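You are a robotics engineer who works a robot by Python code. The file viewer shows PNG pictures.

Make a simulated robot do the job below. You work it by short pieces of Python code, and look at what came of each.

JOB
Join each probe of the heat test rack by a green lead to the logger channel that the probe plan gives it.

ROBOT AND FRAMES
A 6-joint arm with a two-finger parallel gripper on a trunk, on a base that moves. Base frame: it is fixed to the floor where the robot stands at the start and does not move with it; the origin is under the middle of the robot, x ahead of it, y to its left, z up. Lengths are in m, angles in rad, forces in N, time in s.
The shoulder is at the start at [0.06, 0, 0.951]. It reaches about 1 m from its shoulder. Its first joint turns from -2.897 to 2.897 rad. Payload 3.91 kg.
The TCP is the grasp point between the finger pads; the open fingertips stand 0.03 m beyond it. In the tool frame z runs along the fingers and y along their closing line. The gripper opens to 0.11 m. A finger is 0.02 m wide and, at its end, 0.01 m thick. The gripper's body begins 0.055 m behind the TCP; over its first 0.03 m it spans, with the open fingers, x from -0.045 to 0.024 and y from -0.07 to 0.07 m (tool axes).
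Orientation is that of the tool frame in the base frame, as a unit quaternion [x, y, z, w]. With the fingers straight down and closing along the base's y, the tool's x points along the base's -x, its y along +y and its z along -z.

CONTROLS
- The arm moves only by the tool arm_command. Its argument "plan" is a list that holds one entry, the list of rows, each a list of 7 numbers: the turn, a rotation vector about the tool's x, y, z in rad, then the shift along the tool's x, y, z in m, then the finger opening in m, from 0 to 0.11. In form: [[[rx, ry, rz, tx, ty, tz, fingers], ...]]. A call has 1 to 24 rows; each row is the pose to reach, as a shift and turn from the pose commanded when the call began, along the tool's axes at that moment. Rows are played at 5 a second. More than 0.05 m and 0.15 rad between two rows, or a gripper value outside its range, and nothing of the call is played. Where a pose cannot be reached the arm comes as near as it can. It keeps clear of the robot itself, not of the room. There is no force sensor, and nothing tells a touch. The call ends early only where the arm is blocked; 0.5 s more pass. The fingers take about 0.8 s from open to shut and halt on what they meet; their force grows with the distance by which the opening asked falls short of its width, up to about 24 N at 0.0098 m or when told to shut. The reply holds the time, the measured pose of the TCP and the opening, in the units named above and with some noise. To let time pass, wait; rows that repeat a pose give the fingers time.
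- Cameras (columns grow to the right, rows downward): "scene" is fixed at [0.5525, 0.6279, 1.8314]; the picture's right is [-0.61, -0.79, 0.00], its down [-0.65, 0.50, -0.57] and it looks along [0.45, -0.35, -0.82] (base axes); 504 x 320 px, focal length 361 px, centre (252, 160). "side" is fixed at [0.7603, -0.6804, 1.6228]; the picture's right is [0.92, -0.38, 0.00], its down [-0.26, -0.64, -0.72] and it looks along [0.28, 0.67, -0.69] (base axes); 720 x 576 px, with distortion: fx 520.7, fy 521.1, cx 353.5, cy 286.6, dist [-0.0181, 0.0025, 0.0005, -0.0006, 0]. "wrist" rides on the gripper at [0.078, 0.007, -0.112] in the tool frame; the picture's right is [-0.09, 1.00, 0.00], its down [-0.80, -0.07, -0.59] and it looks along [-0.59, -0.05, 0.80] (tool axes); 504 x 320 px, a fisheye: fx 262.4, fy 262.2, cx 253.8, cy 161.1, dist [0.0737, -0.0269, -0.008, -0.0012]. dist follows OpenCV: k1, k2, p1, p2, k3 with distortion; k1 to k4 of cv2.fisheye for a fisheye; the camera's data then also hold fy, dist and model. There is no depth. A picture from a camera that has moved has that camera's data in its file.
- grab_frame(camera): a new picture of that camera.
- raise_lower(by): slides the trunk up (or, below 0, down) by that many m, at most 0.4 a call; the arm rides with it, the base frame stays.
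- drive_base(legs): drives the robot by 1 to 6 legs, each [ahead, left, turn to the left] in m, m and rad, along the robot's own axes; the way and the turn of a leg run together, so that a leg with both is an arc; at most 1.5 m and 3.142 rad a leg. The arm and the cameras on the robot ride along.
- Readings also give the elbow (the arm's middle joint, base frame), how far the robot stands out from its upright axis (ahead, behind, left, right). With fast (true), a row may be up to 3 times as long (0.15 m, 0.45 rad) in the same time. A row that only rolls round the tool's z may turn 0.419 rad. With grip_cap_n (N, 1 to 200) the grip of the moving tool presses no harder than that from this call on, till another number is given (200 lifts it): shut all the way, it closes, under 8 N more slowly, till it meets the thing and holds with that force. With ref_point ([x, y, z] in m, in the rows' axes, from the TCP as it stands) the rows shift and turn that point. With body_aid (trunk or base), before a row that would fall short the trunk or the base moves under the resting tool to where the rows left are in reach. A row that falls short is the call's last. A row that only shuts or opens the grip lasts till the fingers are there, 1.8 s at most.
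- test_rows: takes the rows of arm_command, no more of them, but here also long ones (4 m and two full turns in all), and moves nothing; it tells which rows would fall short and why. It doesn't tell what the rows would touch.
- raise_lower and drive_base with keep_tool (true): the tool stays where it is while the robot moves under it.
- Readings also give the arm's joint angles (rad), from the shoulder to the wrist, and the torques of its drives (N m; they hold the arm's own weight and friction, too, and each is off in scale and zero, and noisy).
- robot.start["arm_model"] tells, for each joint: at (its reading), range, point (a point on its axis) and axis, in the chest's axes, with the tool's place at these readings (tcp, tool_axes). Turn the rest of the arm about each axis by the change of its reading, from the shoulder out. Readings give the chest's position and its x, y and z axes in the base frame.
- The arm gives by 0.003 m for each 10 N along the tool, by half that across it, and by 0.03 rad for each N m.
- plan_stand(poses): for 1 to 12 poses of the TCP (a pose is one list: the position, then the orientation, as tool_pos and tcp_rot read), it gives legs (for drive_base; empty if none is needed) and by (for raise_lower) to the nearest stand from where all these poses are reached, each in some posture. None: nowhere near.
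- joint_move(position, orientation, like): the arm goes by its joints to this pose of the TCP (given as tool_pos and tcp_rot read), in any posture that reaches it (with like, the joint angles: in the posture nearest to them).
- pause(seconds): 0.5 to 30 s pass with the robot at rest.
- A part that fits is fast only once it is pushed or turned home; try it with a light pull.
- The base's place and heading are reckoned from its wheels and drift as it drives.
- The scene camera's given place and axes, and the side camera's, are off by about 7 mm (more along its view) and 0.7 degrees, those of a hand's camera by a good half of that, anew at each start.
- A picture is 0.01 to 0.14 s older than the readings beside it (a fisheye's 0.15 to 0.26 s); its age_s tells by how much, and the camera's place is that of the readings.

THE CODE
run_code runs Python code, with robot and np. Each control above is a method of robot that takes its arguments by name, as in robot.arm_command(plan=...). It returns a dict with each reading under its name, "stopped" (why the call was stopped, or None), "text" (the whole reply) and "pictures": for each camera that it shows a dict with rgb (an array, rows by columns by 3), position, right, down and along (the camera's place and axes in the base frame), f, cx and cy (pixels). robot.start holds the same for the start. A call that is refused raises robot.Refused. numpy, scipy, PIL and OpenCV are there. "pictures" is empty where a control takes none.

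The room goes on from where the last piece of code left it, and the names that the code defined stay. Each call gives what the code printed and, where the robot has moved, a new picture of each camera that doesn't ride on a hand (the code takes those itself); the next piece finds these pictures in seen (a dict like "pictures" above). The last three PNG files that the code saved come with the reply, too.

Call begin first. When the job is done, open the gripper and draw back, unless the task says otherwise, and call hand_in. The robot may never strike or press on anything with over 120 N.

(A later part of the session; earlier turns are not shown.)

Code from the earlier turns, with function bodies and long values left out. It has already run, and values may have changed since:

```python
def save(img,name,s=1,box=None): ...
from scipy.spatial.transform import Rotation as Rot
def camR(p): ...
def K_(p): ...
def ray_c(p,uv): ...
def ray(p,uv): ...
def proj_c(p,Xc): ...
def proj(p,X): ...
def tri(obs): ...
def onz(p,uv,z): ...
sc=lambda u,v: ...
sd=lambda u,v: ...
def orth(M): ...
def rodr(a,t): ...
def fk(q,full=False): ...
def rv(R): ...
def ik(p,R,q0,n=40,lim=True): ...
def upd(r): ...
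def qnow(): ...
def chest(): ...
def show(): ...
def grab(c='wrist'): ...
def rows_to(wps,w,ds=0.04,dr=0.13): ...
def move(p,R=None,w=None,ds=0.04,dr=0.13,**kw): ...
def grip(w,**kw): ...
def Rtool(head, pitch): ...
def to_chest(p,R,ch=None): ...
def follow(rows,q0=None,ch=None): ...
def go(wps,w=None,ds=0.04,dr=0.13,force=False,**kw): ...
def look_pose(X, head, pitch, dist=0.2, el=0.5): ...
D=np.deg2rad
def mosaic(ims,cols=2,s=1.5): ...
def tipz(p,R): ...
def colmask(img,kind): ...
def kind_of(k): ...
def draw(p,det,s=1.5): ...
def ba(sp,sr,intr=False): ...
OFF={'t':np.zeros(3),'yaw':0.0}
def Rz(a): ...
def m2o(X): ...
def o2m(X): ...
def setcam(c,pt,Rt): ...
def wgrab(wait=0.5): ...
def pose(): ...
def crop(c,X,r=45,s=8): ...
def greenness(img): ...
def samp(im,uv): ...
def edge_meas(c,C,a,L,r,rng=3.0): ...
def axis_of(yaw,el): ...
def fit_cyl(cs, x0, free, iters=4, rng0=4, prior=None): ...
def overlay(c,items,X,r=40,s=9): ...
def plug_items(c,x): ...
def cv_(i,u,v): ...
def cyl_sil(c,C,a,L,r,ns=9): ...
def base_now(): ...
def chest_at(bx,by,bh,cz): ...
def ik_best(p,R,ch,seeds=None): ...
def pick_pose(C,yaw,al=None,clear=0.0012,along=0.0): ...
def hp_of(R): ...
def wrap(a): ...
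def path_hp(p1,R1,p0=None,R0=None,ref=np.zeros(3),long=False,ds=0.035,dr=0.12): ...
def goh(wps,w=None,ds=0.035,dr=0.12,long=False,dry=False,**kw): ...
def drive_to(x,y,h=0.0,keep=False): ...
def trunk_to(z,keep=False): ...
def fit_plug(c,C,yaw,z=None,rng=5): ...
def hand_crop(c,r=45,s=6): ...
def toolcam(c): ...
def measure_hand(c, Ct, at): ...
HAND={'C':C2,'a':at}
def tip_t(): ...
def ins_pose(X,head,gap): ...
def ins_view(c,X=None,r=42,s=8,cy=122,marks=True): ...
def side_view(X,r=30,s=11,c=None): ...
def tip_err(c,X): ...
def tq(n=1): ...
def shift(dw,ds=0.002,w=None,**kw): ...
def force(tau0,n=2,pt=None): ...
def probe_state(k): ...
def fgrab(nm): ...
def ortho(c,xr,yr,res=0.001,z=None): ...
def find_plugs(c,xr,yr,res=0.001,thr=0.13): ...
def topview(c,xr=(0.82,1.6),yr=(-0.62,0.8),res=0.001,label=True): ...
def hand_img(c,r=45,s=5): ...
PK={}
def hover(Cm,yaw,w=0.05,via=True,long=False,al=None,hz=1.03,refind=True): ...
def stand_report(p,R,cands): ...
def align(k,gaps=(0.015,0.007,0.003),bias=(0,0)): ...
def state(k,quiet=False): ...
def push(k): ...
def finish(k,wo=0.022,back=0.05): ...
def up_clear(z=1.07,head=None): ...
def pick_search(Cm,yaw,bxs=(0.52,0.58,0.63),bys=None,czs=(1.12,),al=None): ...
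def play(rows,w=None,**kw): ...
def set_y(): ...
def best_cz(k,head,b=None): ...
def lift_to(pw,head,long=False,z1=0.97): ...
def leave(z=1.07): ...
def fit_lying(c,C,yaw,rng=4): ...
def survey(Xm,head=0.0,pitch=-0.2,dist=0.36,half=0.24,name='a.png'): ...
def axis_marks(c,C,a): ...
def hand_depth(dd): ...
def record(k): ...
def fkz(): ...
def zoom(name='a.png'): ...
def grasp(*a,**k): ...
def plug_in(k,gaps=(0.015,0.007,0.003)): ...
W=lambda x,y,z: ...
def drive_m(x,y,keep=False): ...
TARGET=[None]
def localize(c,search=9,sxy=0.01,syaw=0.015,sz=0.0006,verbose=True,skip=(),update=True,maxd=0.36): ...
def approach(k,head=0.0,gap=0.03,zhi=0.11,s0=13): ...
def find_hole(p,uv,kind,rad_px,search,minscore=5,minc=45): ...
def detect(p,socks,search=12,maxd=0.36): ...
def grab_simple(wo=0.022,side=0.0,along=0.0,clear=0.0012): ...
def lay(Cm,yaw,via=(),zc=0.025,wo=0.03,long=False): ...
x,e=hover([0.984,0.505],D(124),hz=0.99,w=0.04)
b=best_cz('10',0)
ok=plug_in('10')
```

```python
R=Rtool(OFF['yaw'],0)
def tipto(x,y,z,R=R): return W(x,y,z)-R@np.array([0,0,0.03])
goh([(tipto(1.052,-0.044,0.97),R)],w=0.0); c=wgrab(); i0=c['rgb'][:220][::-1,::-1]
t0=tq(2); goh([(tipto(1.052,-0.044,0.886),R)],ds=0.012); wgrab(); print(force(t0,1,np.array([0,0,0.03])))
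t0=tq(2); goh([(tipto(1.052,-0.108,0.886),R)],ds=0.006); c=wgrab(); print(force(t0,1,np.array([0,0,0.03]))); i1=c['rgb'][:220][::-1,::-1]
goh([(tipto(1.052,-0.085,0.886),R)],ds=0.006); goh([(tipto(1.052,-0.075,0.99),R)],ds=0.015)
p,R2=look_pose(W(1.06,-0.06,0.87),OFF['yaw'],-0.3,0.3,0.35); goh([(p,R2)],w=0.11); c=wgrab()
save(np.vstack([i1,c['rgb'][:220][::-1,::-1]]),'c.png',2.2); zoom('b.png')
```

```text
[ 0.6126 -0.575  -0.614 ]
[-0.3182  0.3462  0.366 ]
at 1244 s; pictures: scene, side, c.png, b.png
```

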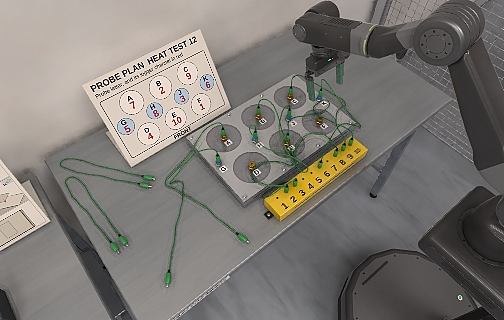

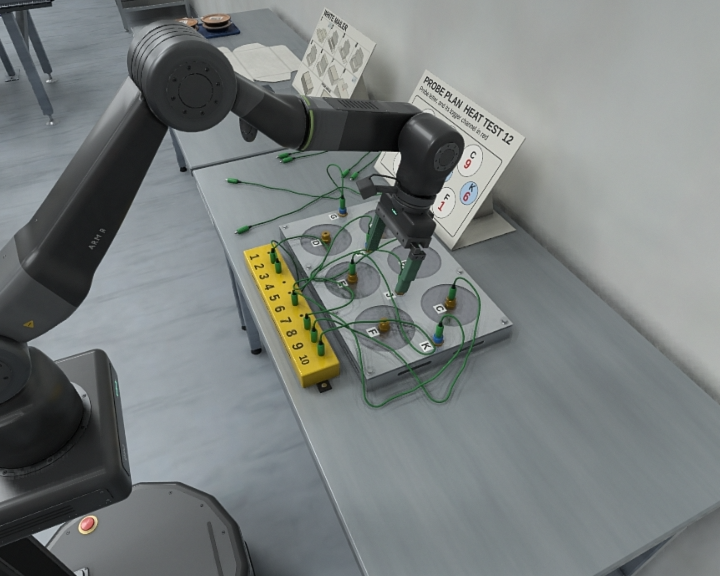

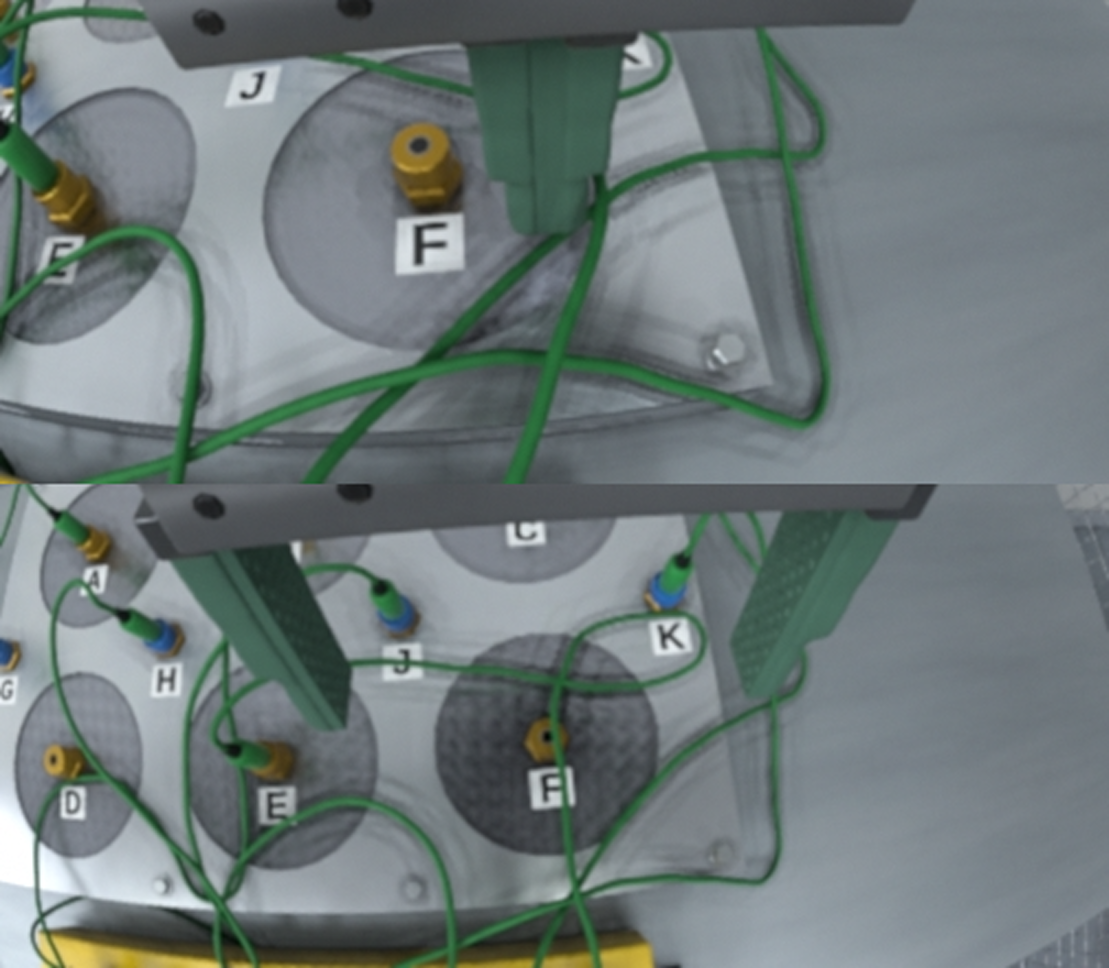

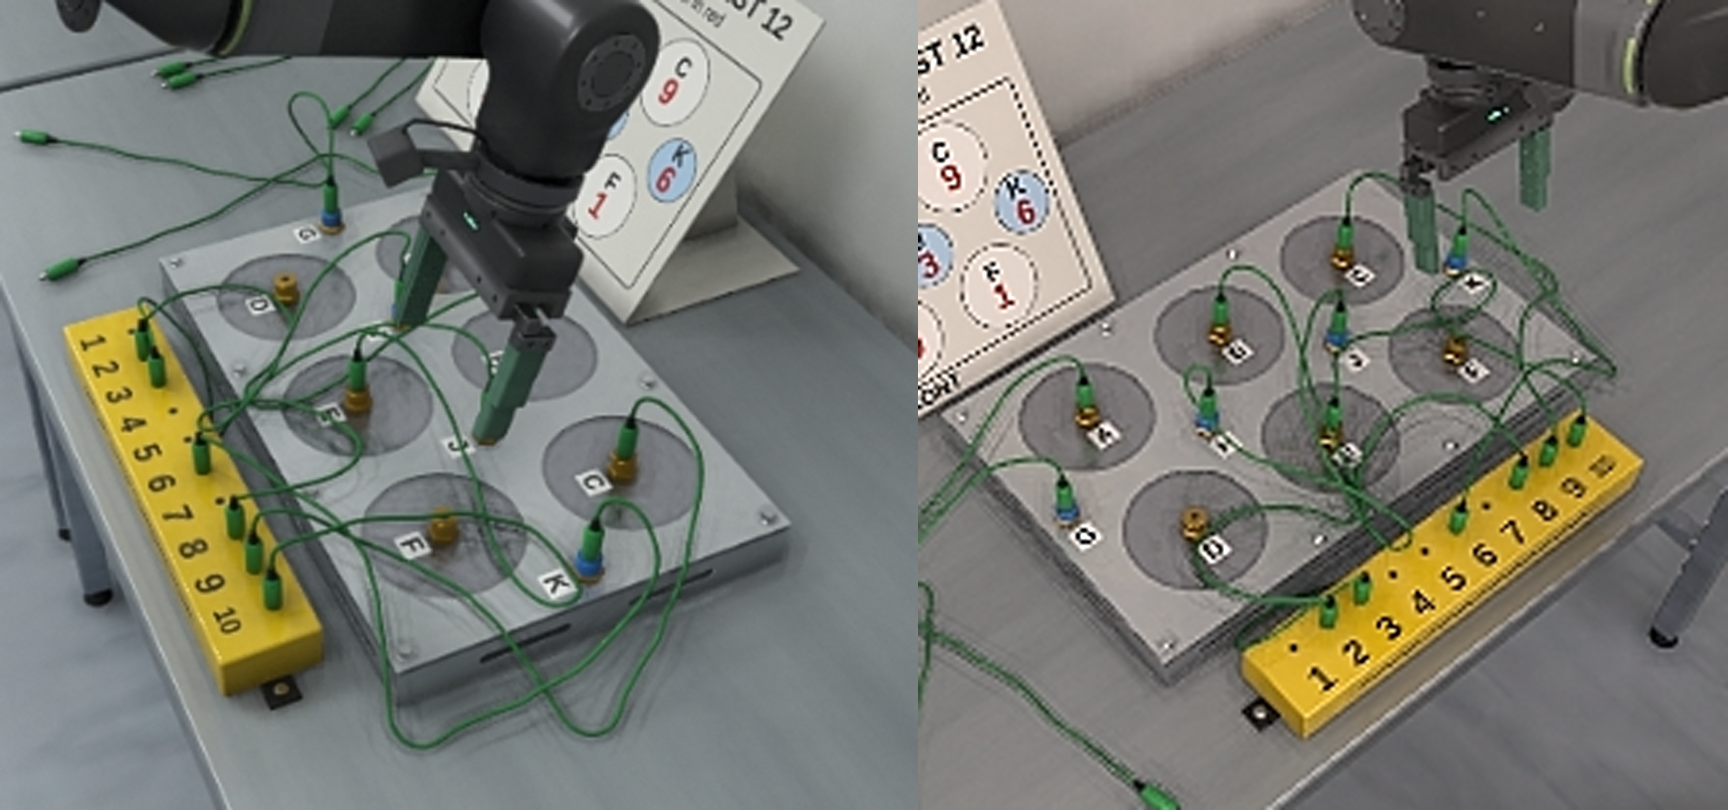

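```python
R=Rtool(OFF['yaw'],0)
goh([(tipto(1.056,-0.046,0.97),R)],w=0.0); wgrab()
goh([(tipto(1.056,-0.046,0.887),R)],ds=0.012); wgrab()
t0=tq(2); goh([(tipto(1.058,-0.11,0.887),R),(tipto(1.066,-0.165,0.887),R)],ds=0.006); c=wgrab(1.0); print(force(t0,1,np.array([0,0,0.03]))); i1=c['rgb'][:220][::-1,::-1]; zoom('a.png')
goh([(tipto(1.066,-0.16,0.99),R)],ds=0.012)
p,R2=look_pose(W(1.06,-0.07,0.87),OFF['yaw'],-0.3,0.3,0.35); goh([(p,R2)],w=0.11); c=wgrab()
save(np.vstack([i1,c['rgb'][:220][::-1,::-1]]),'c.png',2.2); zoom('b.png')
```

```text
[-0.1799  0.5569 -0.4875]
at 1258 s; pictures: scene, side, a.png, c.png, b.png
```

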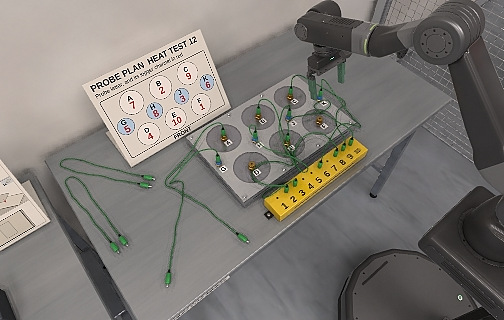

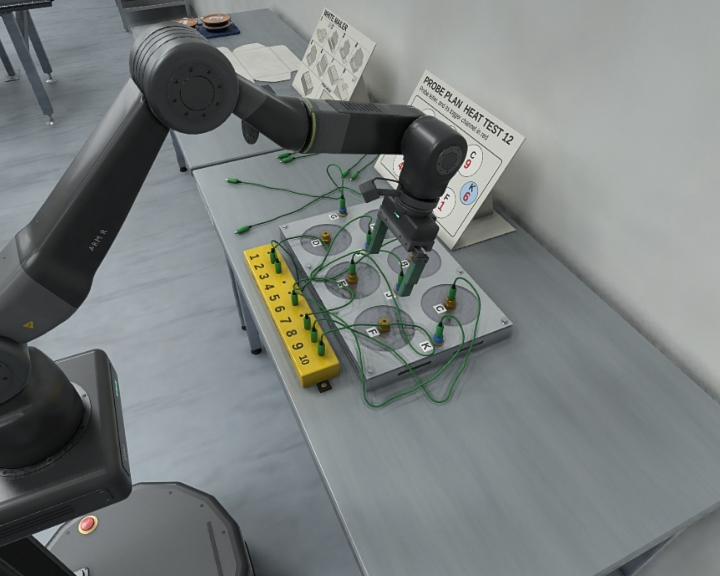

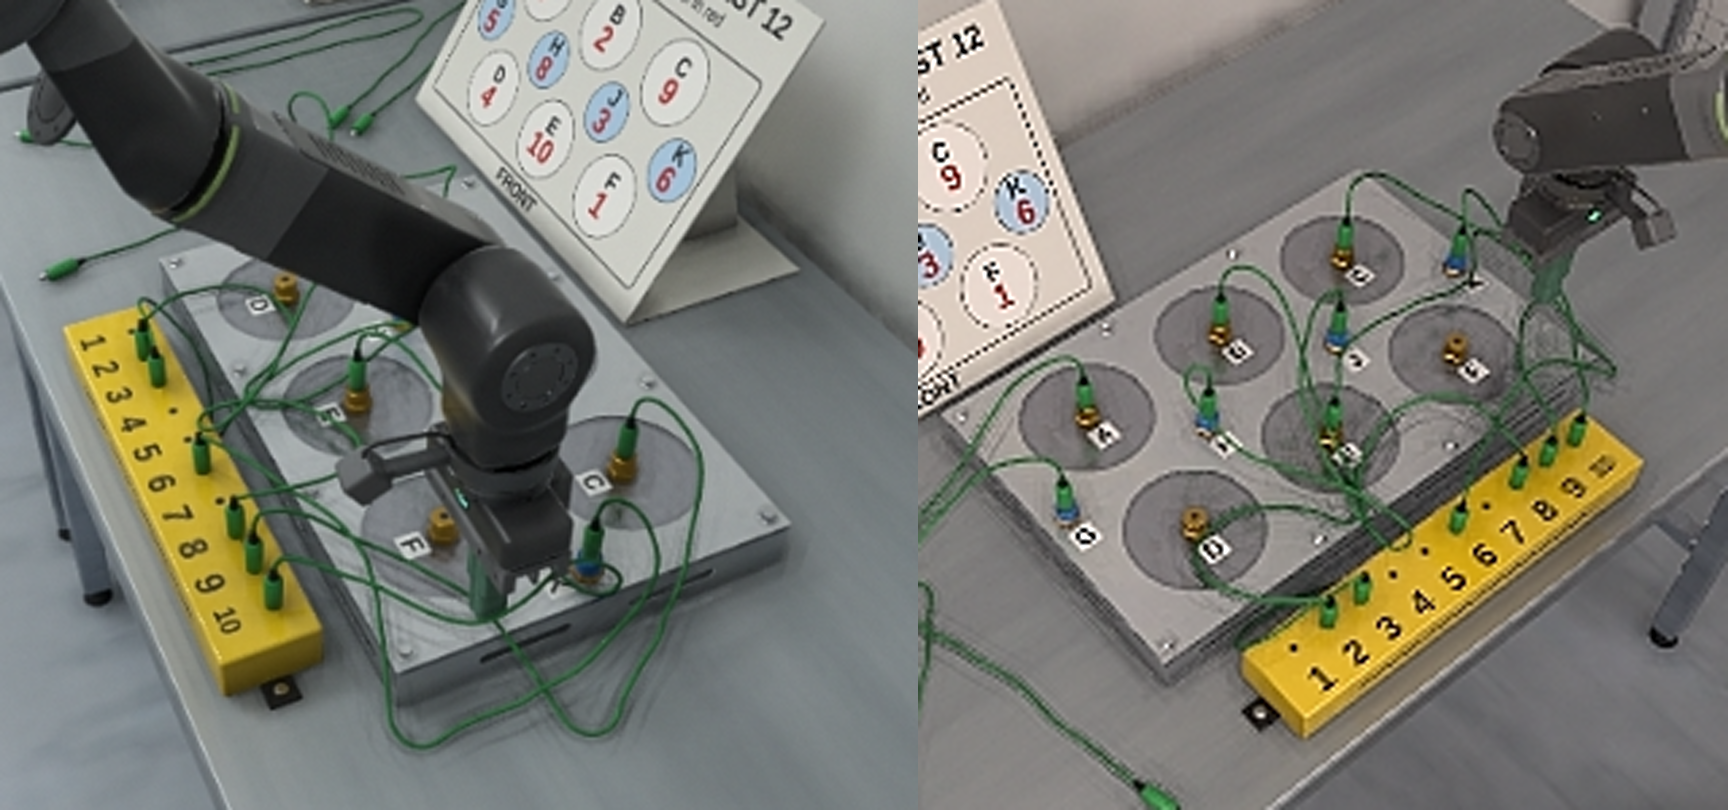

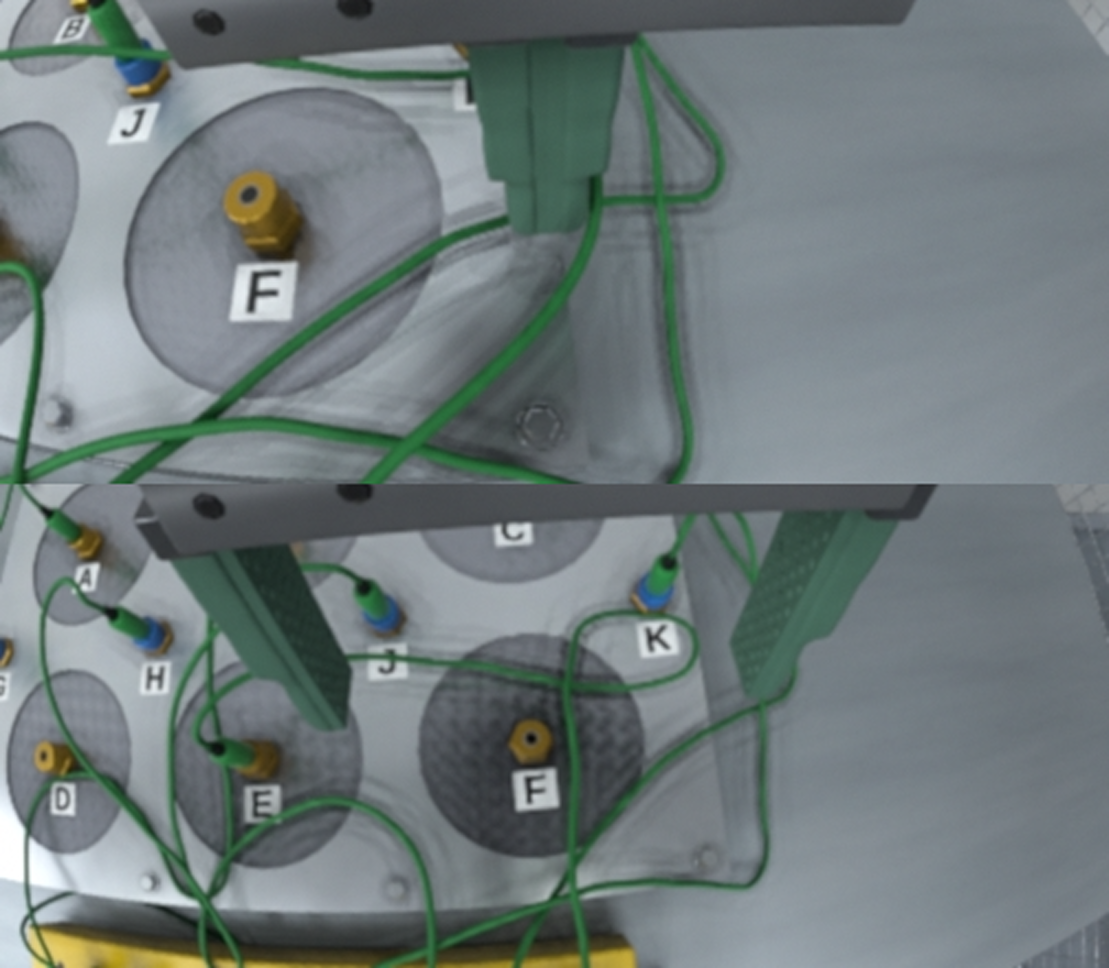

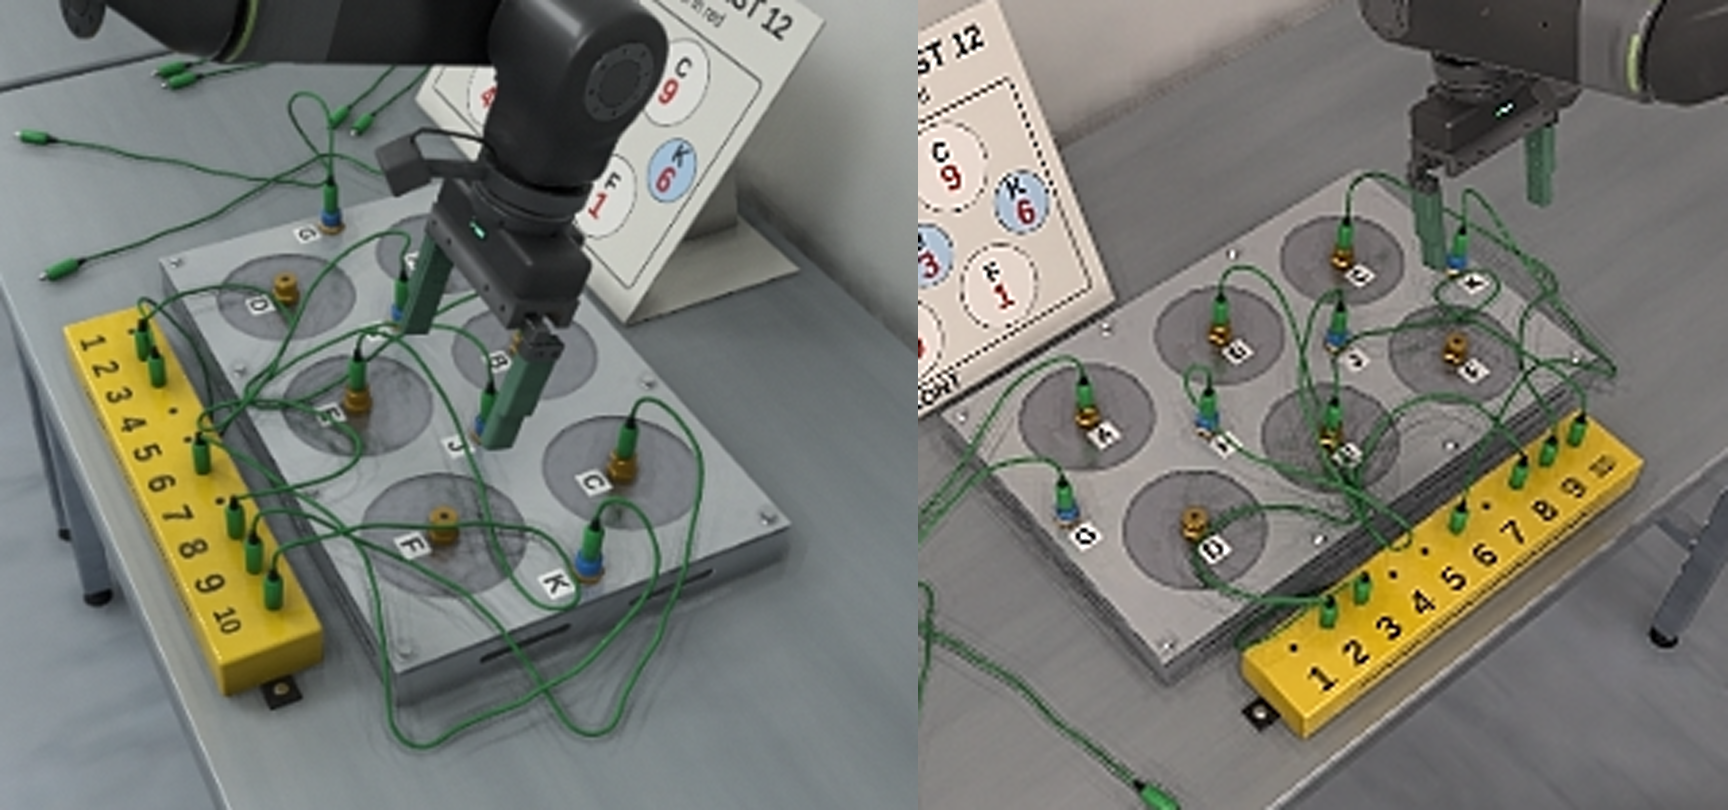

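```python
p,R=pose(); goh([(W(1.0,0.0,1.13),Rtool(OFF['yaw'],0))]); drive_m(0.5,0.42); show()
p,R=look_pose(W(1.03,0.27,0.87),OFF['yaw'],-0.1,0.33,0.35); goh([(p,R)]); c=wgrab(); localize(c,15,0.01,0.01)
x,e=hover([0.9125,0.396],D(-165),hz=1.02,w=0.04); show(); save(PK['c']['rgb'],'a.png',1.5); print(o2m(x[:3]),np.degrees(x[3]-OFF['yaw']))
```

```text
t 1263.5 pos [1.1142, 0.4676, 1.1314] rot [0.052, 0.999, 0.001, 0.002] w 0.1101 q [-0.304  0.606  1.3    0.002  1.23   0.316] base [0.5193, 0.4294, -0.092] chest [0.5236, 0.4259, 1.1186]
loc {'D': 0.18, '1': 0.02, '4': 0.08} d(mm,mrad) [-1.43  4.28 -0.2   0.04 -0.02 -7.14]
found [-0.9957 -1.7945  0.    ] -0.8908911274530009
hover fit [ 0.9326  0.3547  0.8285 -2.9826  0.      0.0257  0.0064] 0.17 30
t 1270.8 pos [0.954, 0.3596, 0.9044] rot [-0.075, 0.892, -0.037, -0.445] w 0.0398 q [-0.154  1.119  1.433 -0.086  1.511 -0.059] base [0.5193, 0.4294, -0.092] chest [0.525, 0.4251, 1.1198]
[0.9118 0.3942 0.8285] -165.30797945982147
at 1271 s; pictures: scene, side, a.png
```

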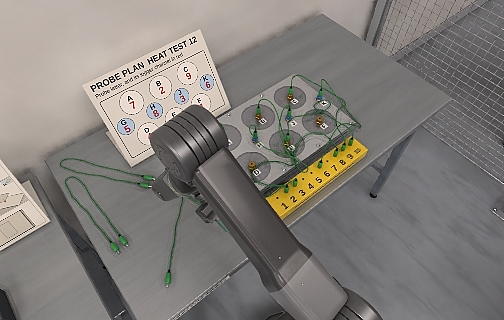

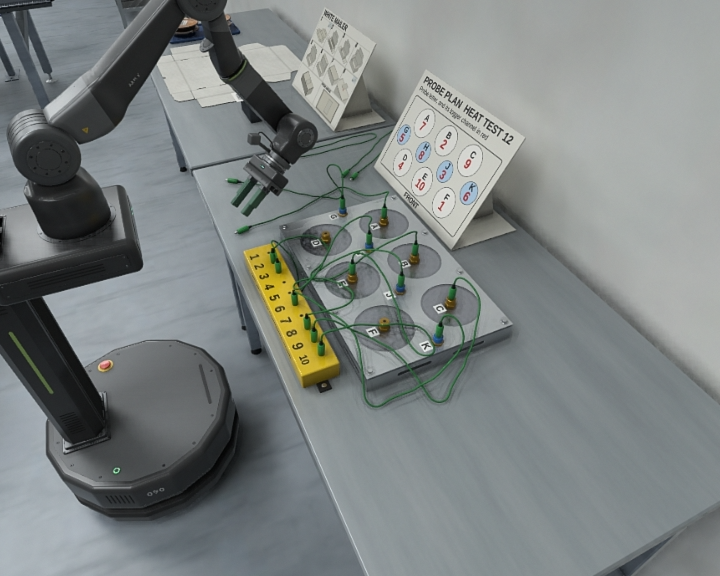

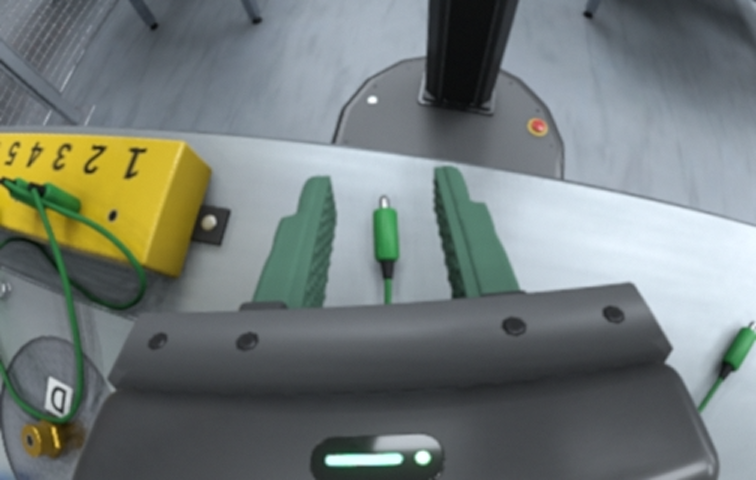

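```python
if grasp():
    p1,R1=pose(); goh([(np.array([p1[0],p1[1]+0.02,0.97]),R1),(W(1.02,0.5,1.1),Rtool(OFF['yaw'],D(-10))),(W(1.12,0.48,1.24),Rtool(OFF['yaw'],D(10)))],ds=0.025)
    upd(robot.pause(seconds=0.5)); zoom('a.png')
    goh([(W(1.14,0.34,1.34),Rtool(OFF['yaw'],D(15)))],ds=0.02)
    drive_m(0.5,0.12,True); upd(robot.pause(seconds=1)); zoom('c.png')
```

```text
dz 0.025 fit d [-0.7  0.1] -0.1 L 25.7 0.18 poserr [-1.2  0.5  0.8]
 dz 0.008 fit d [0.5 0.6] -0.2 L 25.2 0.18 poserr [-0.1 -0.7 -1.2]
 dz 0.0 fit d [-0.5 -0.7] -0.1 L 25.3 0.28 poserr [-0.7 -0.5  1.4]
 width 0.0126 0.0126 z cam/fk -0.2 -0.4 closed [-5.1906  0.8    27.5055] lifted [-5.1663  0.8    27.5379] y 0.55 lean 36.7 len 30.41 41.47
at 1294 s; pictures: scene, side, b.png, a.png, c.png
```

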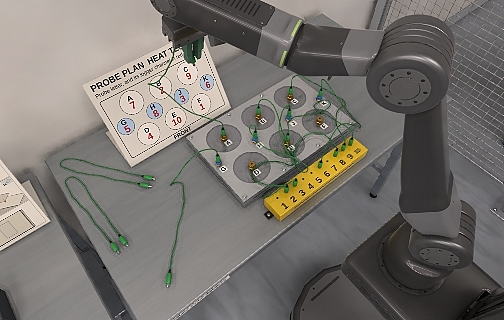

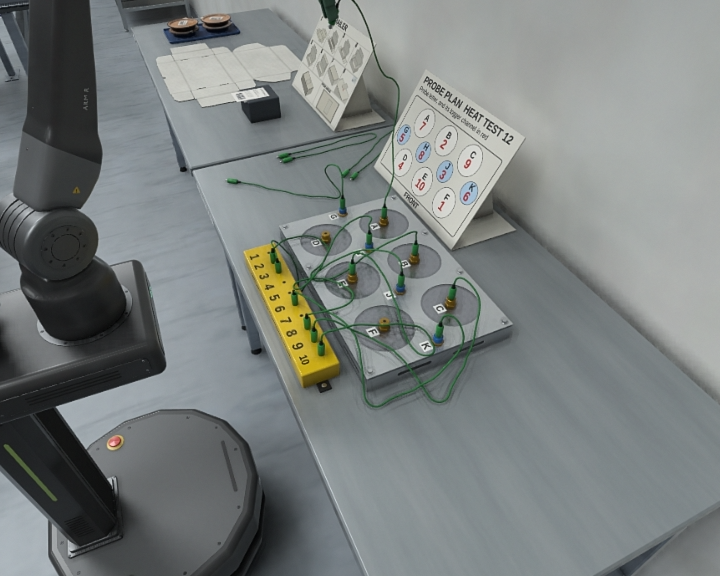

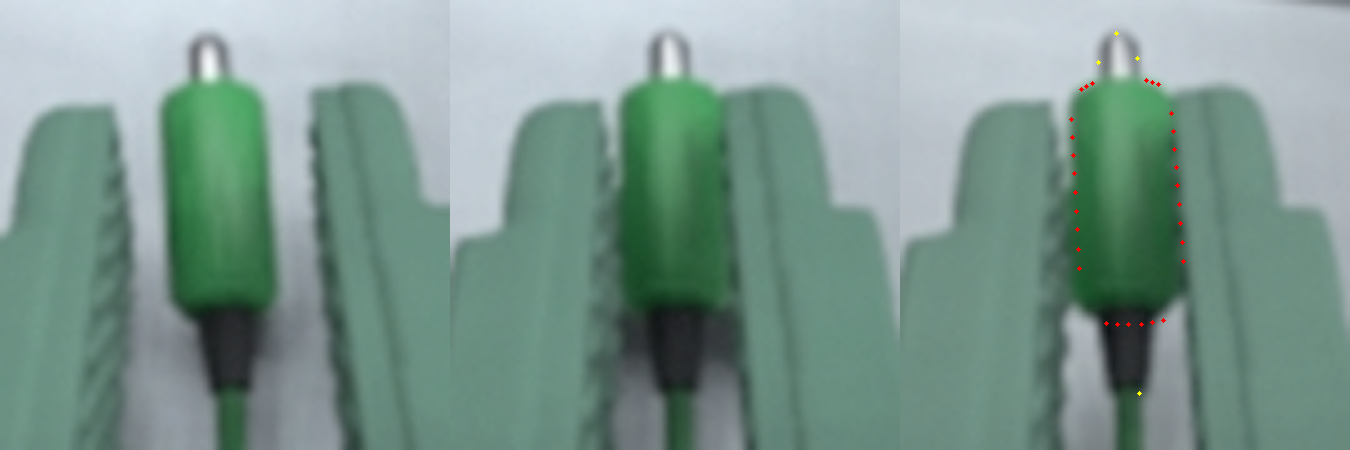

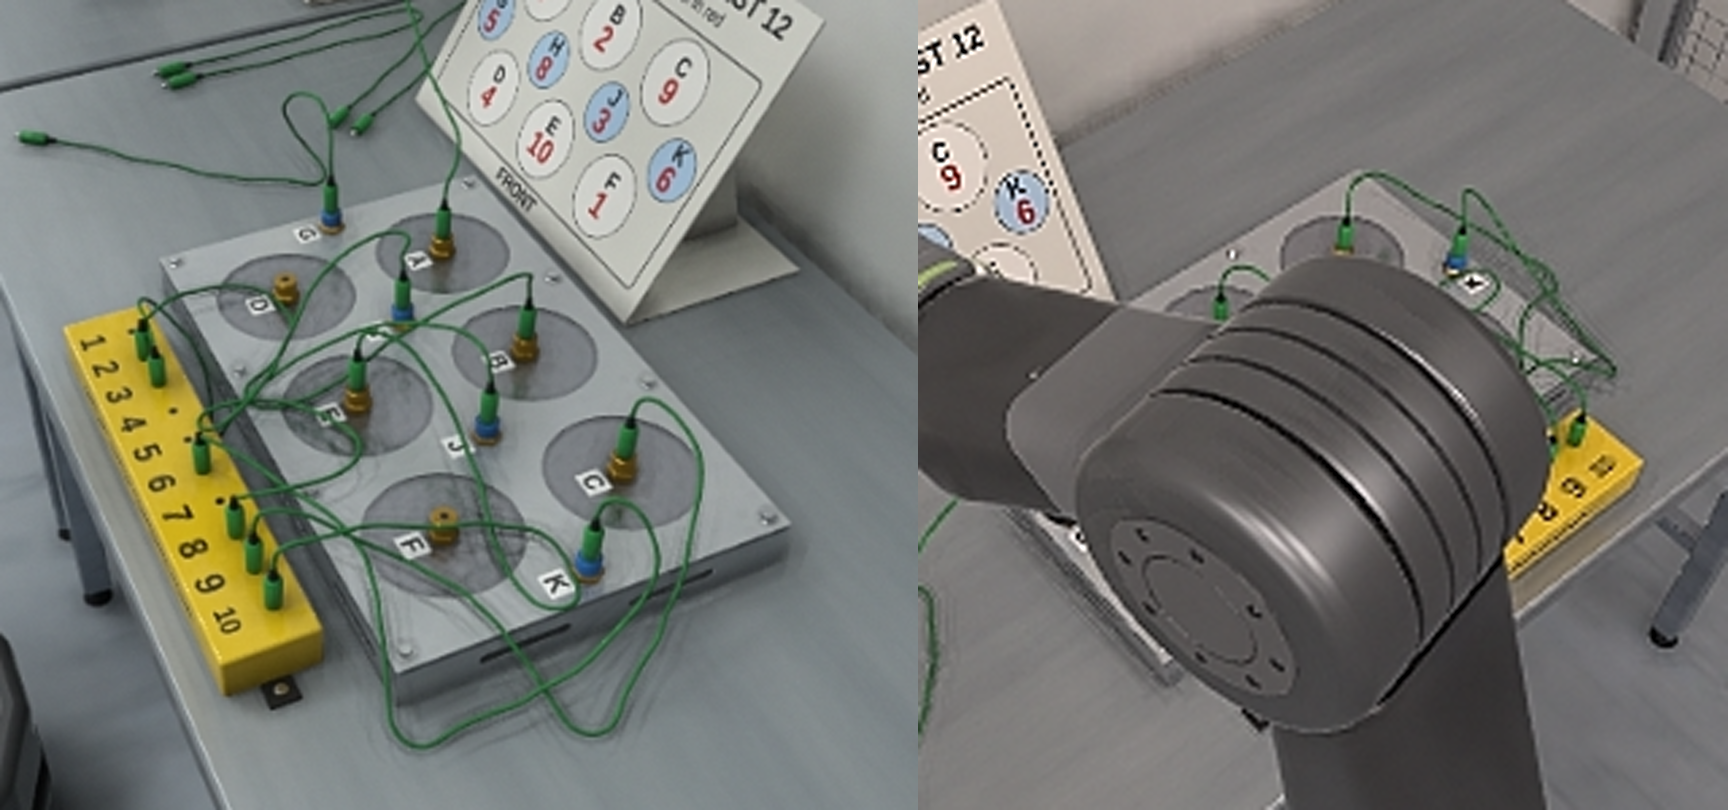

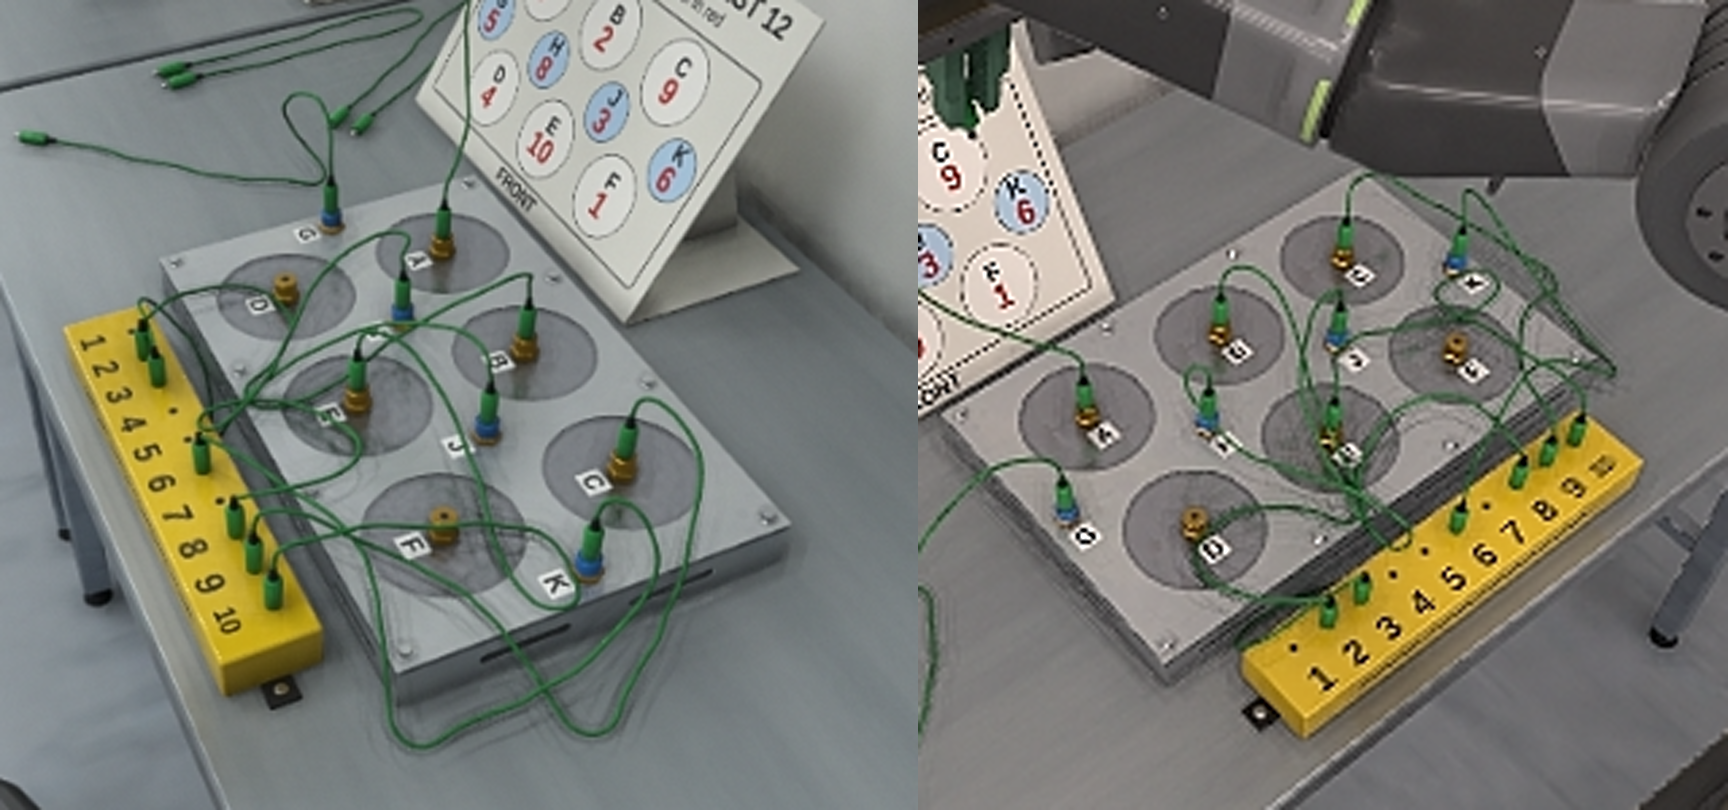

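```python
def ins_pose(X,head,gap):
    a=HAND['a']; al=np.arctan2(a[0],a[2]); R=Rtool(head,al); v=R@a; ax=np.cross(v,[0,0,-1.]); R=Rot.from_rotvec(ax).as_matrix()@R
    return np.array(X)+[0,0,gap]-R@tip_t(),R
a_=HAND['a'].copy(); a_[1]=0.028; HAND['a']=a_/np.linalg.norm(a_); HAND['C'][1]=0.0009
goh([(W(1.08,0.12,1.33),Rtool(OFF['yaw'],D(15)))],ds=0.025)
drive_m(0.42,0.0,True)
goh([(W(0.97,0.02,1.24),Rtool(OFF['yaw'],D(10)))],ds=0.025); trunk_to(0.98,keep=True)
goh([(W(0.92,0.01,1.07),Rtool(OFF['yaw'],D(5)))],ds=0.02)
b=best_cz('7',OFF['yaw']); print(b); trunk_to(b[1],keep=True)
print(approach('7',s0=17)); zoom('a.png')
```

```text
(np.float64(0.834), np.float64(0.78), array([-0.3102,  0.0939,  1.8423, -0.3535,  0.6251,  0.5255]))
loc {'4': 0.01, '5': 0.05, '7': 0.04} d(mm,mrad) [ -1.46 -10.91  -0.     0.01  -0.    -2.89]
loc {'1': 0.06, '4': 0.02, '5': 0.12, '7': 0.03} d(mm,mrad) [-1.83 -0.41 -0.24  0.19 -0.02 -0.17]
approach 7 [ 0.8  2.9 29.5] q [-0.29  0.05  1.76 -0.29  0.74  0.43]
True
at 1316 s; pictures: scene, side, c.png, a.png
```

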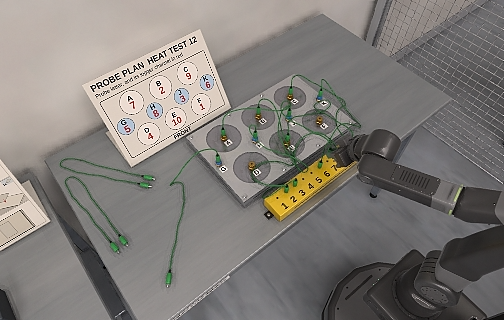

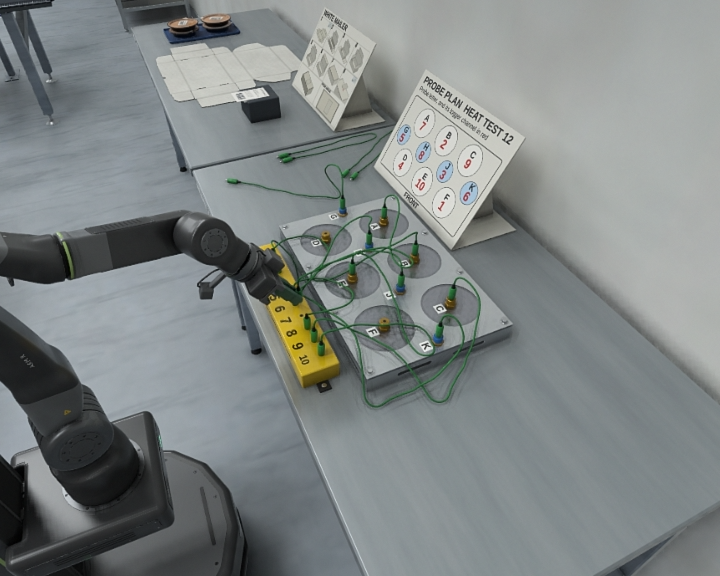

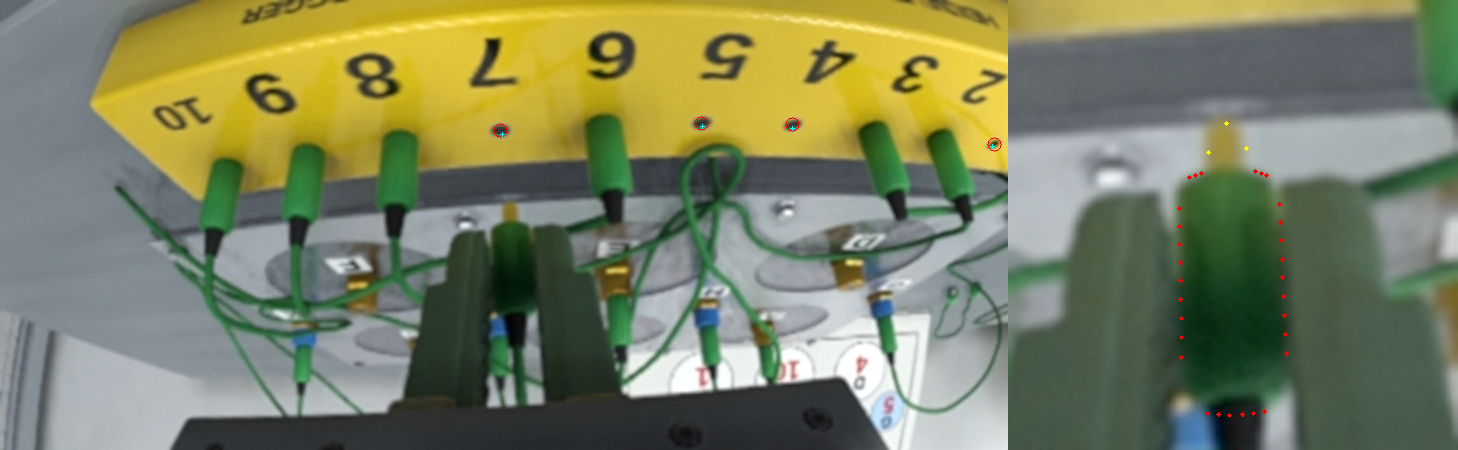

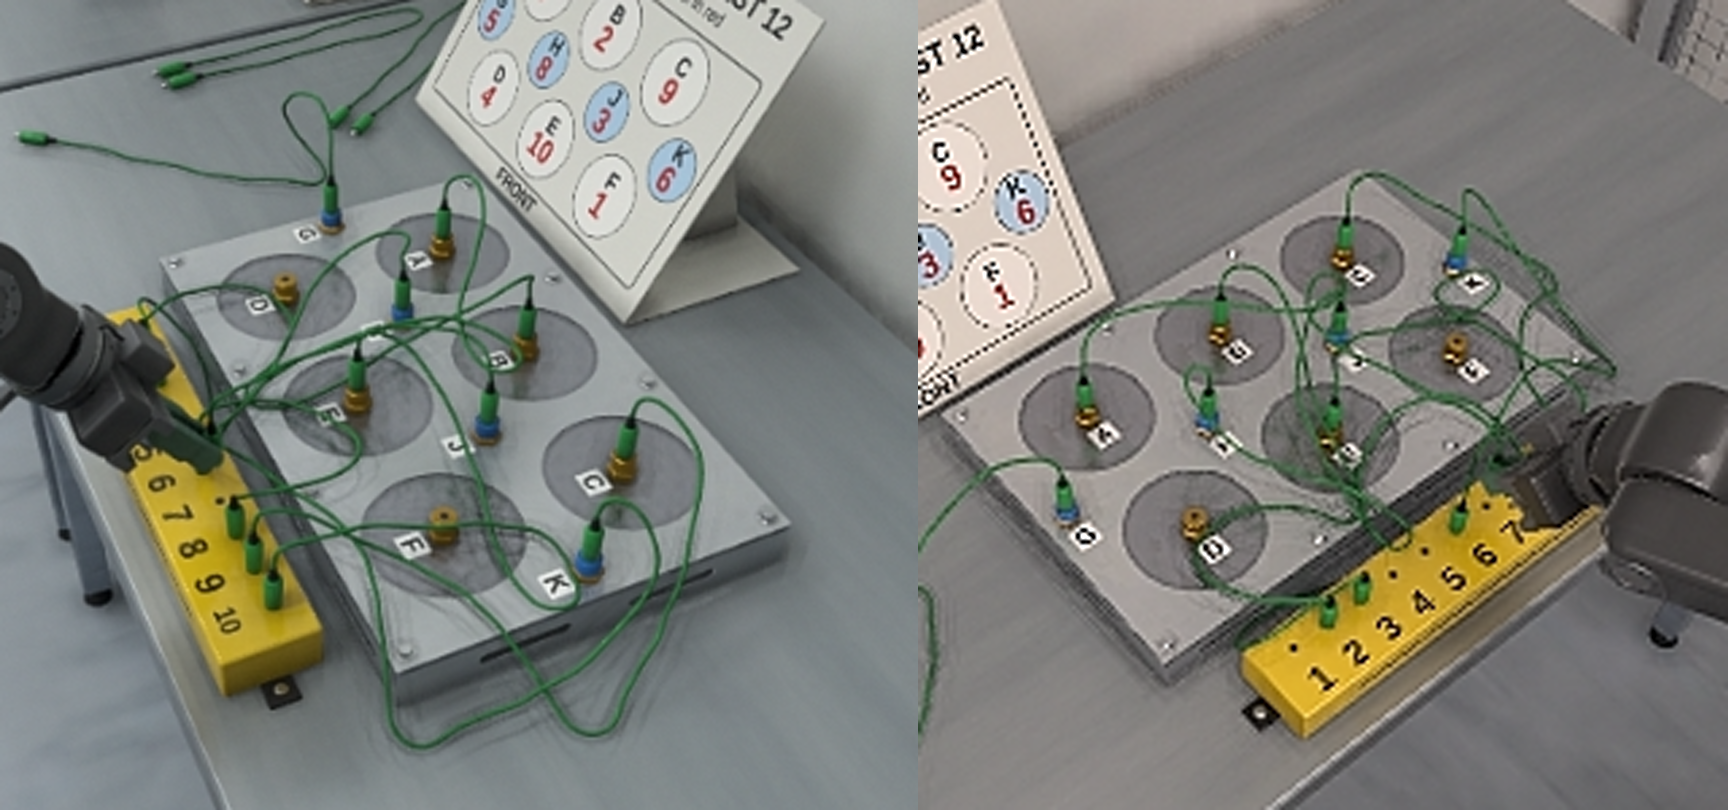

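```python
HAND['a'][1]=0.005
HAND['a']=np.array(HAND['a'])/np.linalg.norm(HAND['a'])
HAND['C'][1]=0.0009
print(HAND, TARGET)
ok=plug_in('7')
print(ok)
```

```text
{'C': array([-0.0052,  0.0009,  0.0275]), 'a': array([0.5978, 0.005 , 0.8016]), 'c': {'position': array([0.9932, 0.3702, 1.0094]), 'right': array([-0.0938,  0.9933, -0.0674]), 'down': array([ 0.9574,  0.0714, -0.2799]), 'along': array([-0.2732, -0.0908, -0.9576]), 'f': 262.4, 'cx': 253.8, 'cy': 161.1, 'fy': 262.2, 'dist': array([ 0.0737, -0.0269, -0.008 , -0.0012]), 'model': 'fisheye', 'age_s': 0.192, 'rgb': array([[[ 98, 102, 111],
        [106, 110, 119],
        [112, 117, 126],
        ...,
        [130, 140, 148],
        [133, 143, 152],
        [133, 142, 152]],

       [[101, 106, 115],
        [104, 110, 118],
        [107, 113, 121],
        ...,
        [126, 136, 145],
        [131, 141, 152],
        [134, 143, 154]],

       [[113, 120, 127],
        [109, 116, 124],
        [106, 112, 120],
        ...,
        [118, 128, 138],
        [128, 137, 148],
        [133, 144, 155]],

       ...,

       [[ 99, 104, 109],
        [ 97, 100, 103],
        [ 99,  99,  98],
        ...,
        [140, 151, 158],
        [141, 152, 158],
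        [141, 151, 158]],

       [[ 96, 102, 109],
        [ 94,  99, 105],
        [ 97, 101, 106],
        ...,
        [142, 153, 159],
        [141, 152, 158],
        [143, 153, 159]],

       [[ 96, 102, 110],
        [ 94,  99, 107],
        [ 96, 100, 107],
        ...,
        [141, 152, 158],
        [143, 153, 159],
        [142, 152, 158]]], shape=(320, 504, 3), dtype=uint8), 'tool': (array([0.9519, 0.3578, 0.8787]), array([[-0.5924, -0.1488, -0.7918],
       [-0.0904,  0.9889, -0.1182],
       [ 0.8006,  0.0016, -0.5993]])), 'st': {'stopped': None, 'time_s': 1278.8, 'tool_pos': [0.9516, 0.3581, 0.8784], 'tcp_rot': [-0.067, 0.892, -0.033, -0.447], 'width': 0.0126, 'joint angles': [-0.143, 1.171, 0.0, 1.419, -0.079, 1.477, -0.052], 'joint torques': [0.04, -16.95, -0.27, -2.55, -0.75, 0.66, -0.07], 'elbow': [0.9591, 0.4399, 1.3341], 'trunk travel left (down, up)': [-0.535, 0.005], 'robot x, y, heading': [0.5193, 0.4294, -0.092], 'stands out': [0.651, 0.28, 0.28, 0.28], 'chest position': [0.5251, 0.4251, 1.1198], 'chest axes': [[0.9957, -0.093, -0.0017], [0.093, 0.9957, -0.0002], [0.0017, 0.0001, 1.0]]}}, 'cb': {'position': array([0.9927, 0.3699, 0.9795]), 'right': array([-0.0925,  0.9934, -0.0682]), 'down': array([ 0.957 ,  0.0698, -0.2816]), 'along': array([-0.275 , -0.0913, -0.9571]), 'f': 262.4, 'cx': 253.8, 'cy': 161.1, 'fy': 262.2, 'dist': array([ 0.0737, -0.0269, -0.008 , -0.0012]), 'model': 'fisheye', 'age_s': 0.197, 'rgb': array([[[117, 122, 131],
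        [117, 123, 131],
        [119, 124, 132],
        ...,
        [107, 117, 125],
        [118, 128, 137],
        [129, 140, 151]],

       [[116, 122, 131],
        [119, 124, 133],
        [123, 128, 136],
        ...,
        [104, 113, 122],
        [113, 124, 133],
        [121, 132, 142]],

       [[116, 122, 131],
        [119, 126, 135],
        [124, 130, 139],
        ...,
        [101, 110, 119],
        [106, 116, 125],
        [113, 123, 133]],

       ...,

       [[ 65,  62,  55],
        [ 67,  63,  57],
        [ 71,  68,  62],
        ...,
        [158, 169, 176],
        [158, 169, 177],
        [158, 169, 176]],

       [[ 64,  61,  54],
        [ 67,  64,  58],
        [ 75,  72,  67],
        ...,
        [158, 169, 175],
        [157, 169, 176],
        [156, 168, 175]],

       [[ 61,  58,  51],
        [ 68,  65,  59],
        [ 77,  75,  70],
        ...,
        [158, 168, 175],
        [158, 169, 175],
        [156, 168, 174]]], shape=(320, 504, 3), dtype=uint8), 'tool': (array([0.9511, 0.3574, 0.8488]), array([[-0.5911, -0.1475, -0.793 ],
       [-0.0889,  0.9891, -0.1177],
       [ 0.8017,  0.0009, -0.5978]])), 'st': {'stopped': None, 'time_s': 1276.9, 'tool_pos': [0.9517, 0.3563, 0.8492], 'tcp_rot': [-0.067, 0.892, -0.033, -0.447], 'width': 0.0126, 'joint angles': [-0.143, 1.236, 0.0, 1.395, -0.08, 1.438, -0.049], 'joint torques': [-0.18, -18.02, -0.27, -2.22, -0.64, 0.66, -0.03], 'elbow': [0.9711, 0.4409, 1.3109], 'trunk travel left (down, up)': [-0.535, 0.005], 'robot x, y, heading': [0.5193, 0.4294, -0.092], 'stands out': [0.651, 0.28, 0.28, 0.28], 'chest position': [0.5251, 0.4251, 1.1198], 'chest axes': [[0.9957, -0.093, -0.0017], [0.093, 0.9957, -0.0002], [0.0017, 0.0001, 1.0]]}}} ['7']
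 gap 0.015 tip [-1.26 -1.04 14.25] holes ['4', '5', '7']
 gap 0.007 tip [ 0.87 -0.56  7.19] holes ['4', '5', '7']
 gap 0.003 tip [0.57 0.35 2.66] holes ['4', '5', '7']
  tip [-1.1  -1.16  0.02] F [-0.2  0.1  0.3] 
  tip [ 0.3  -0.06 -2.01] F [-1.4  2.1  2.2] 
  tip [ 0.28 -0.12 -3.44] F [-1.6  1.2  4.3] 
  tip [ 0.14 -0.2  -4.9 ] F [-1.8  0.6  7.8] 
  tip [ 0.09 -0.13 -8.46] F [-1.6  0.8  8.2] 
  tip [ 0.01 -0.22 -9.99] F [-1.2 -0.6 10.7] 
  tip [  0.64  -0.04 -10.15] F [-0.2 -0.1 15.4] 
  tip [  0.46  -0.02 -10.07] F [-0.7  3.7  3.9] 
  tip [  0.69   0.09 -10.08] F [-1.   5.1 -2.5] 
  pull test -2.5 N, rose 0.07 mm -> True
  tip [  0.43  -0.09 -10.09] F [-2.9  0.9 13.5] 
True
at 1342 s; pictures: scene, side, a.png
```

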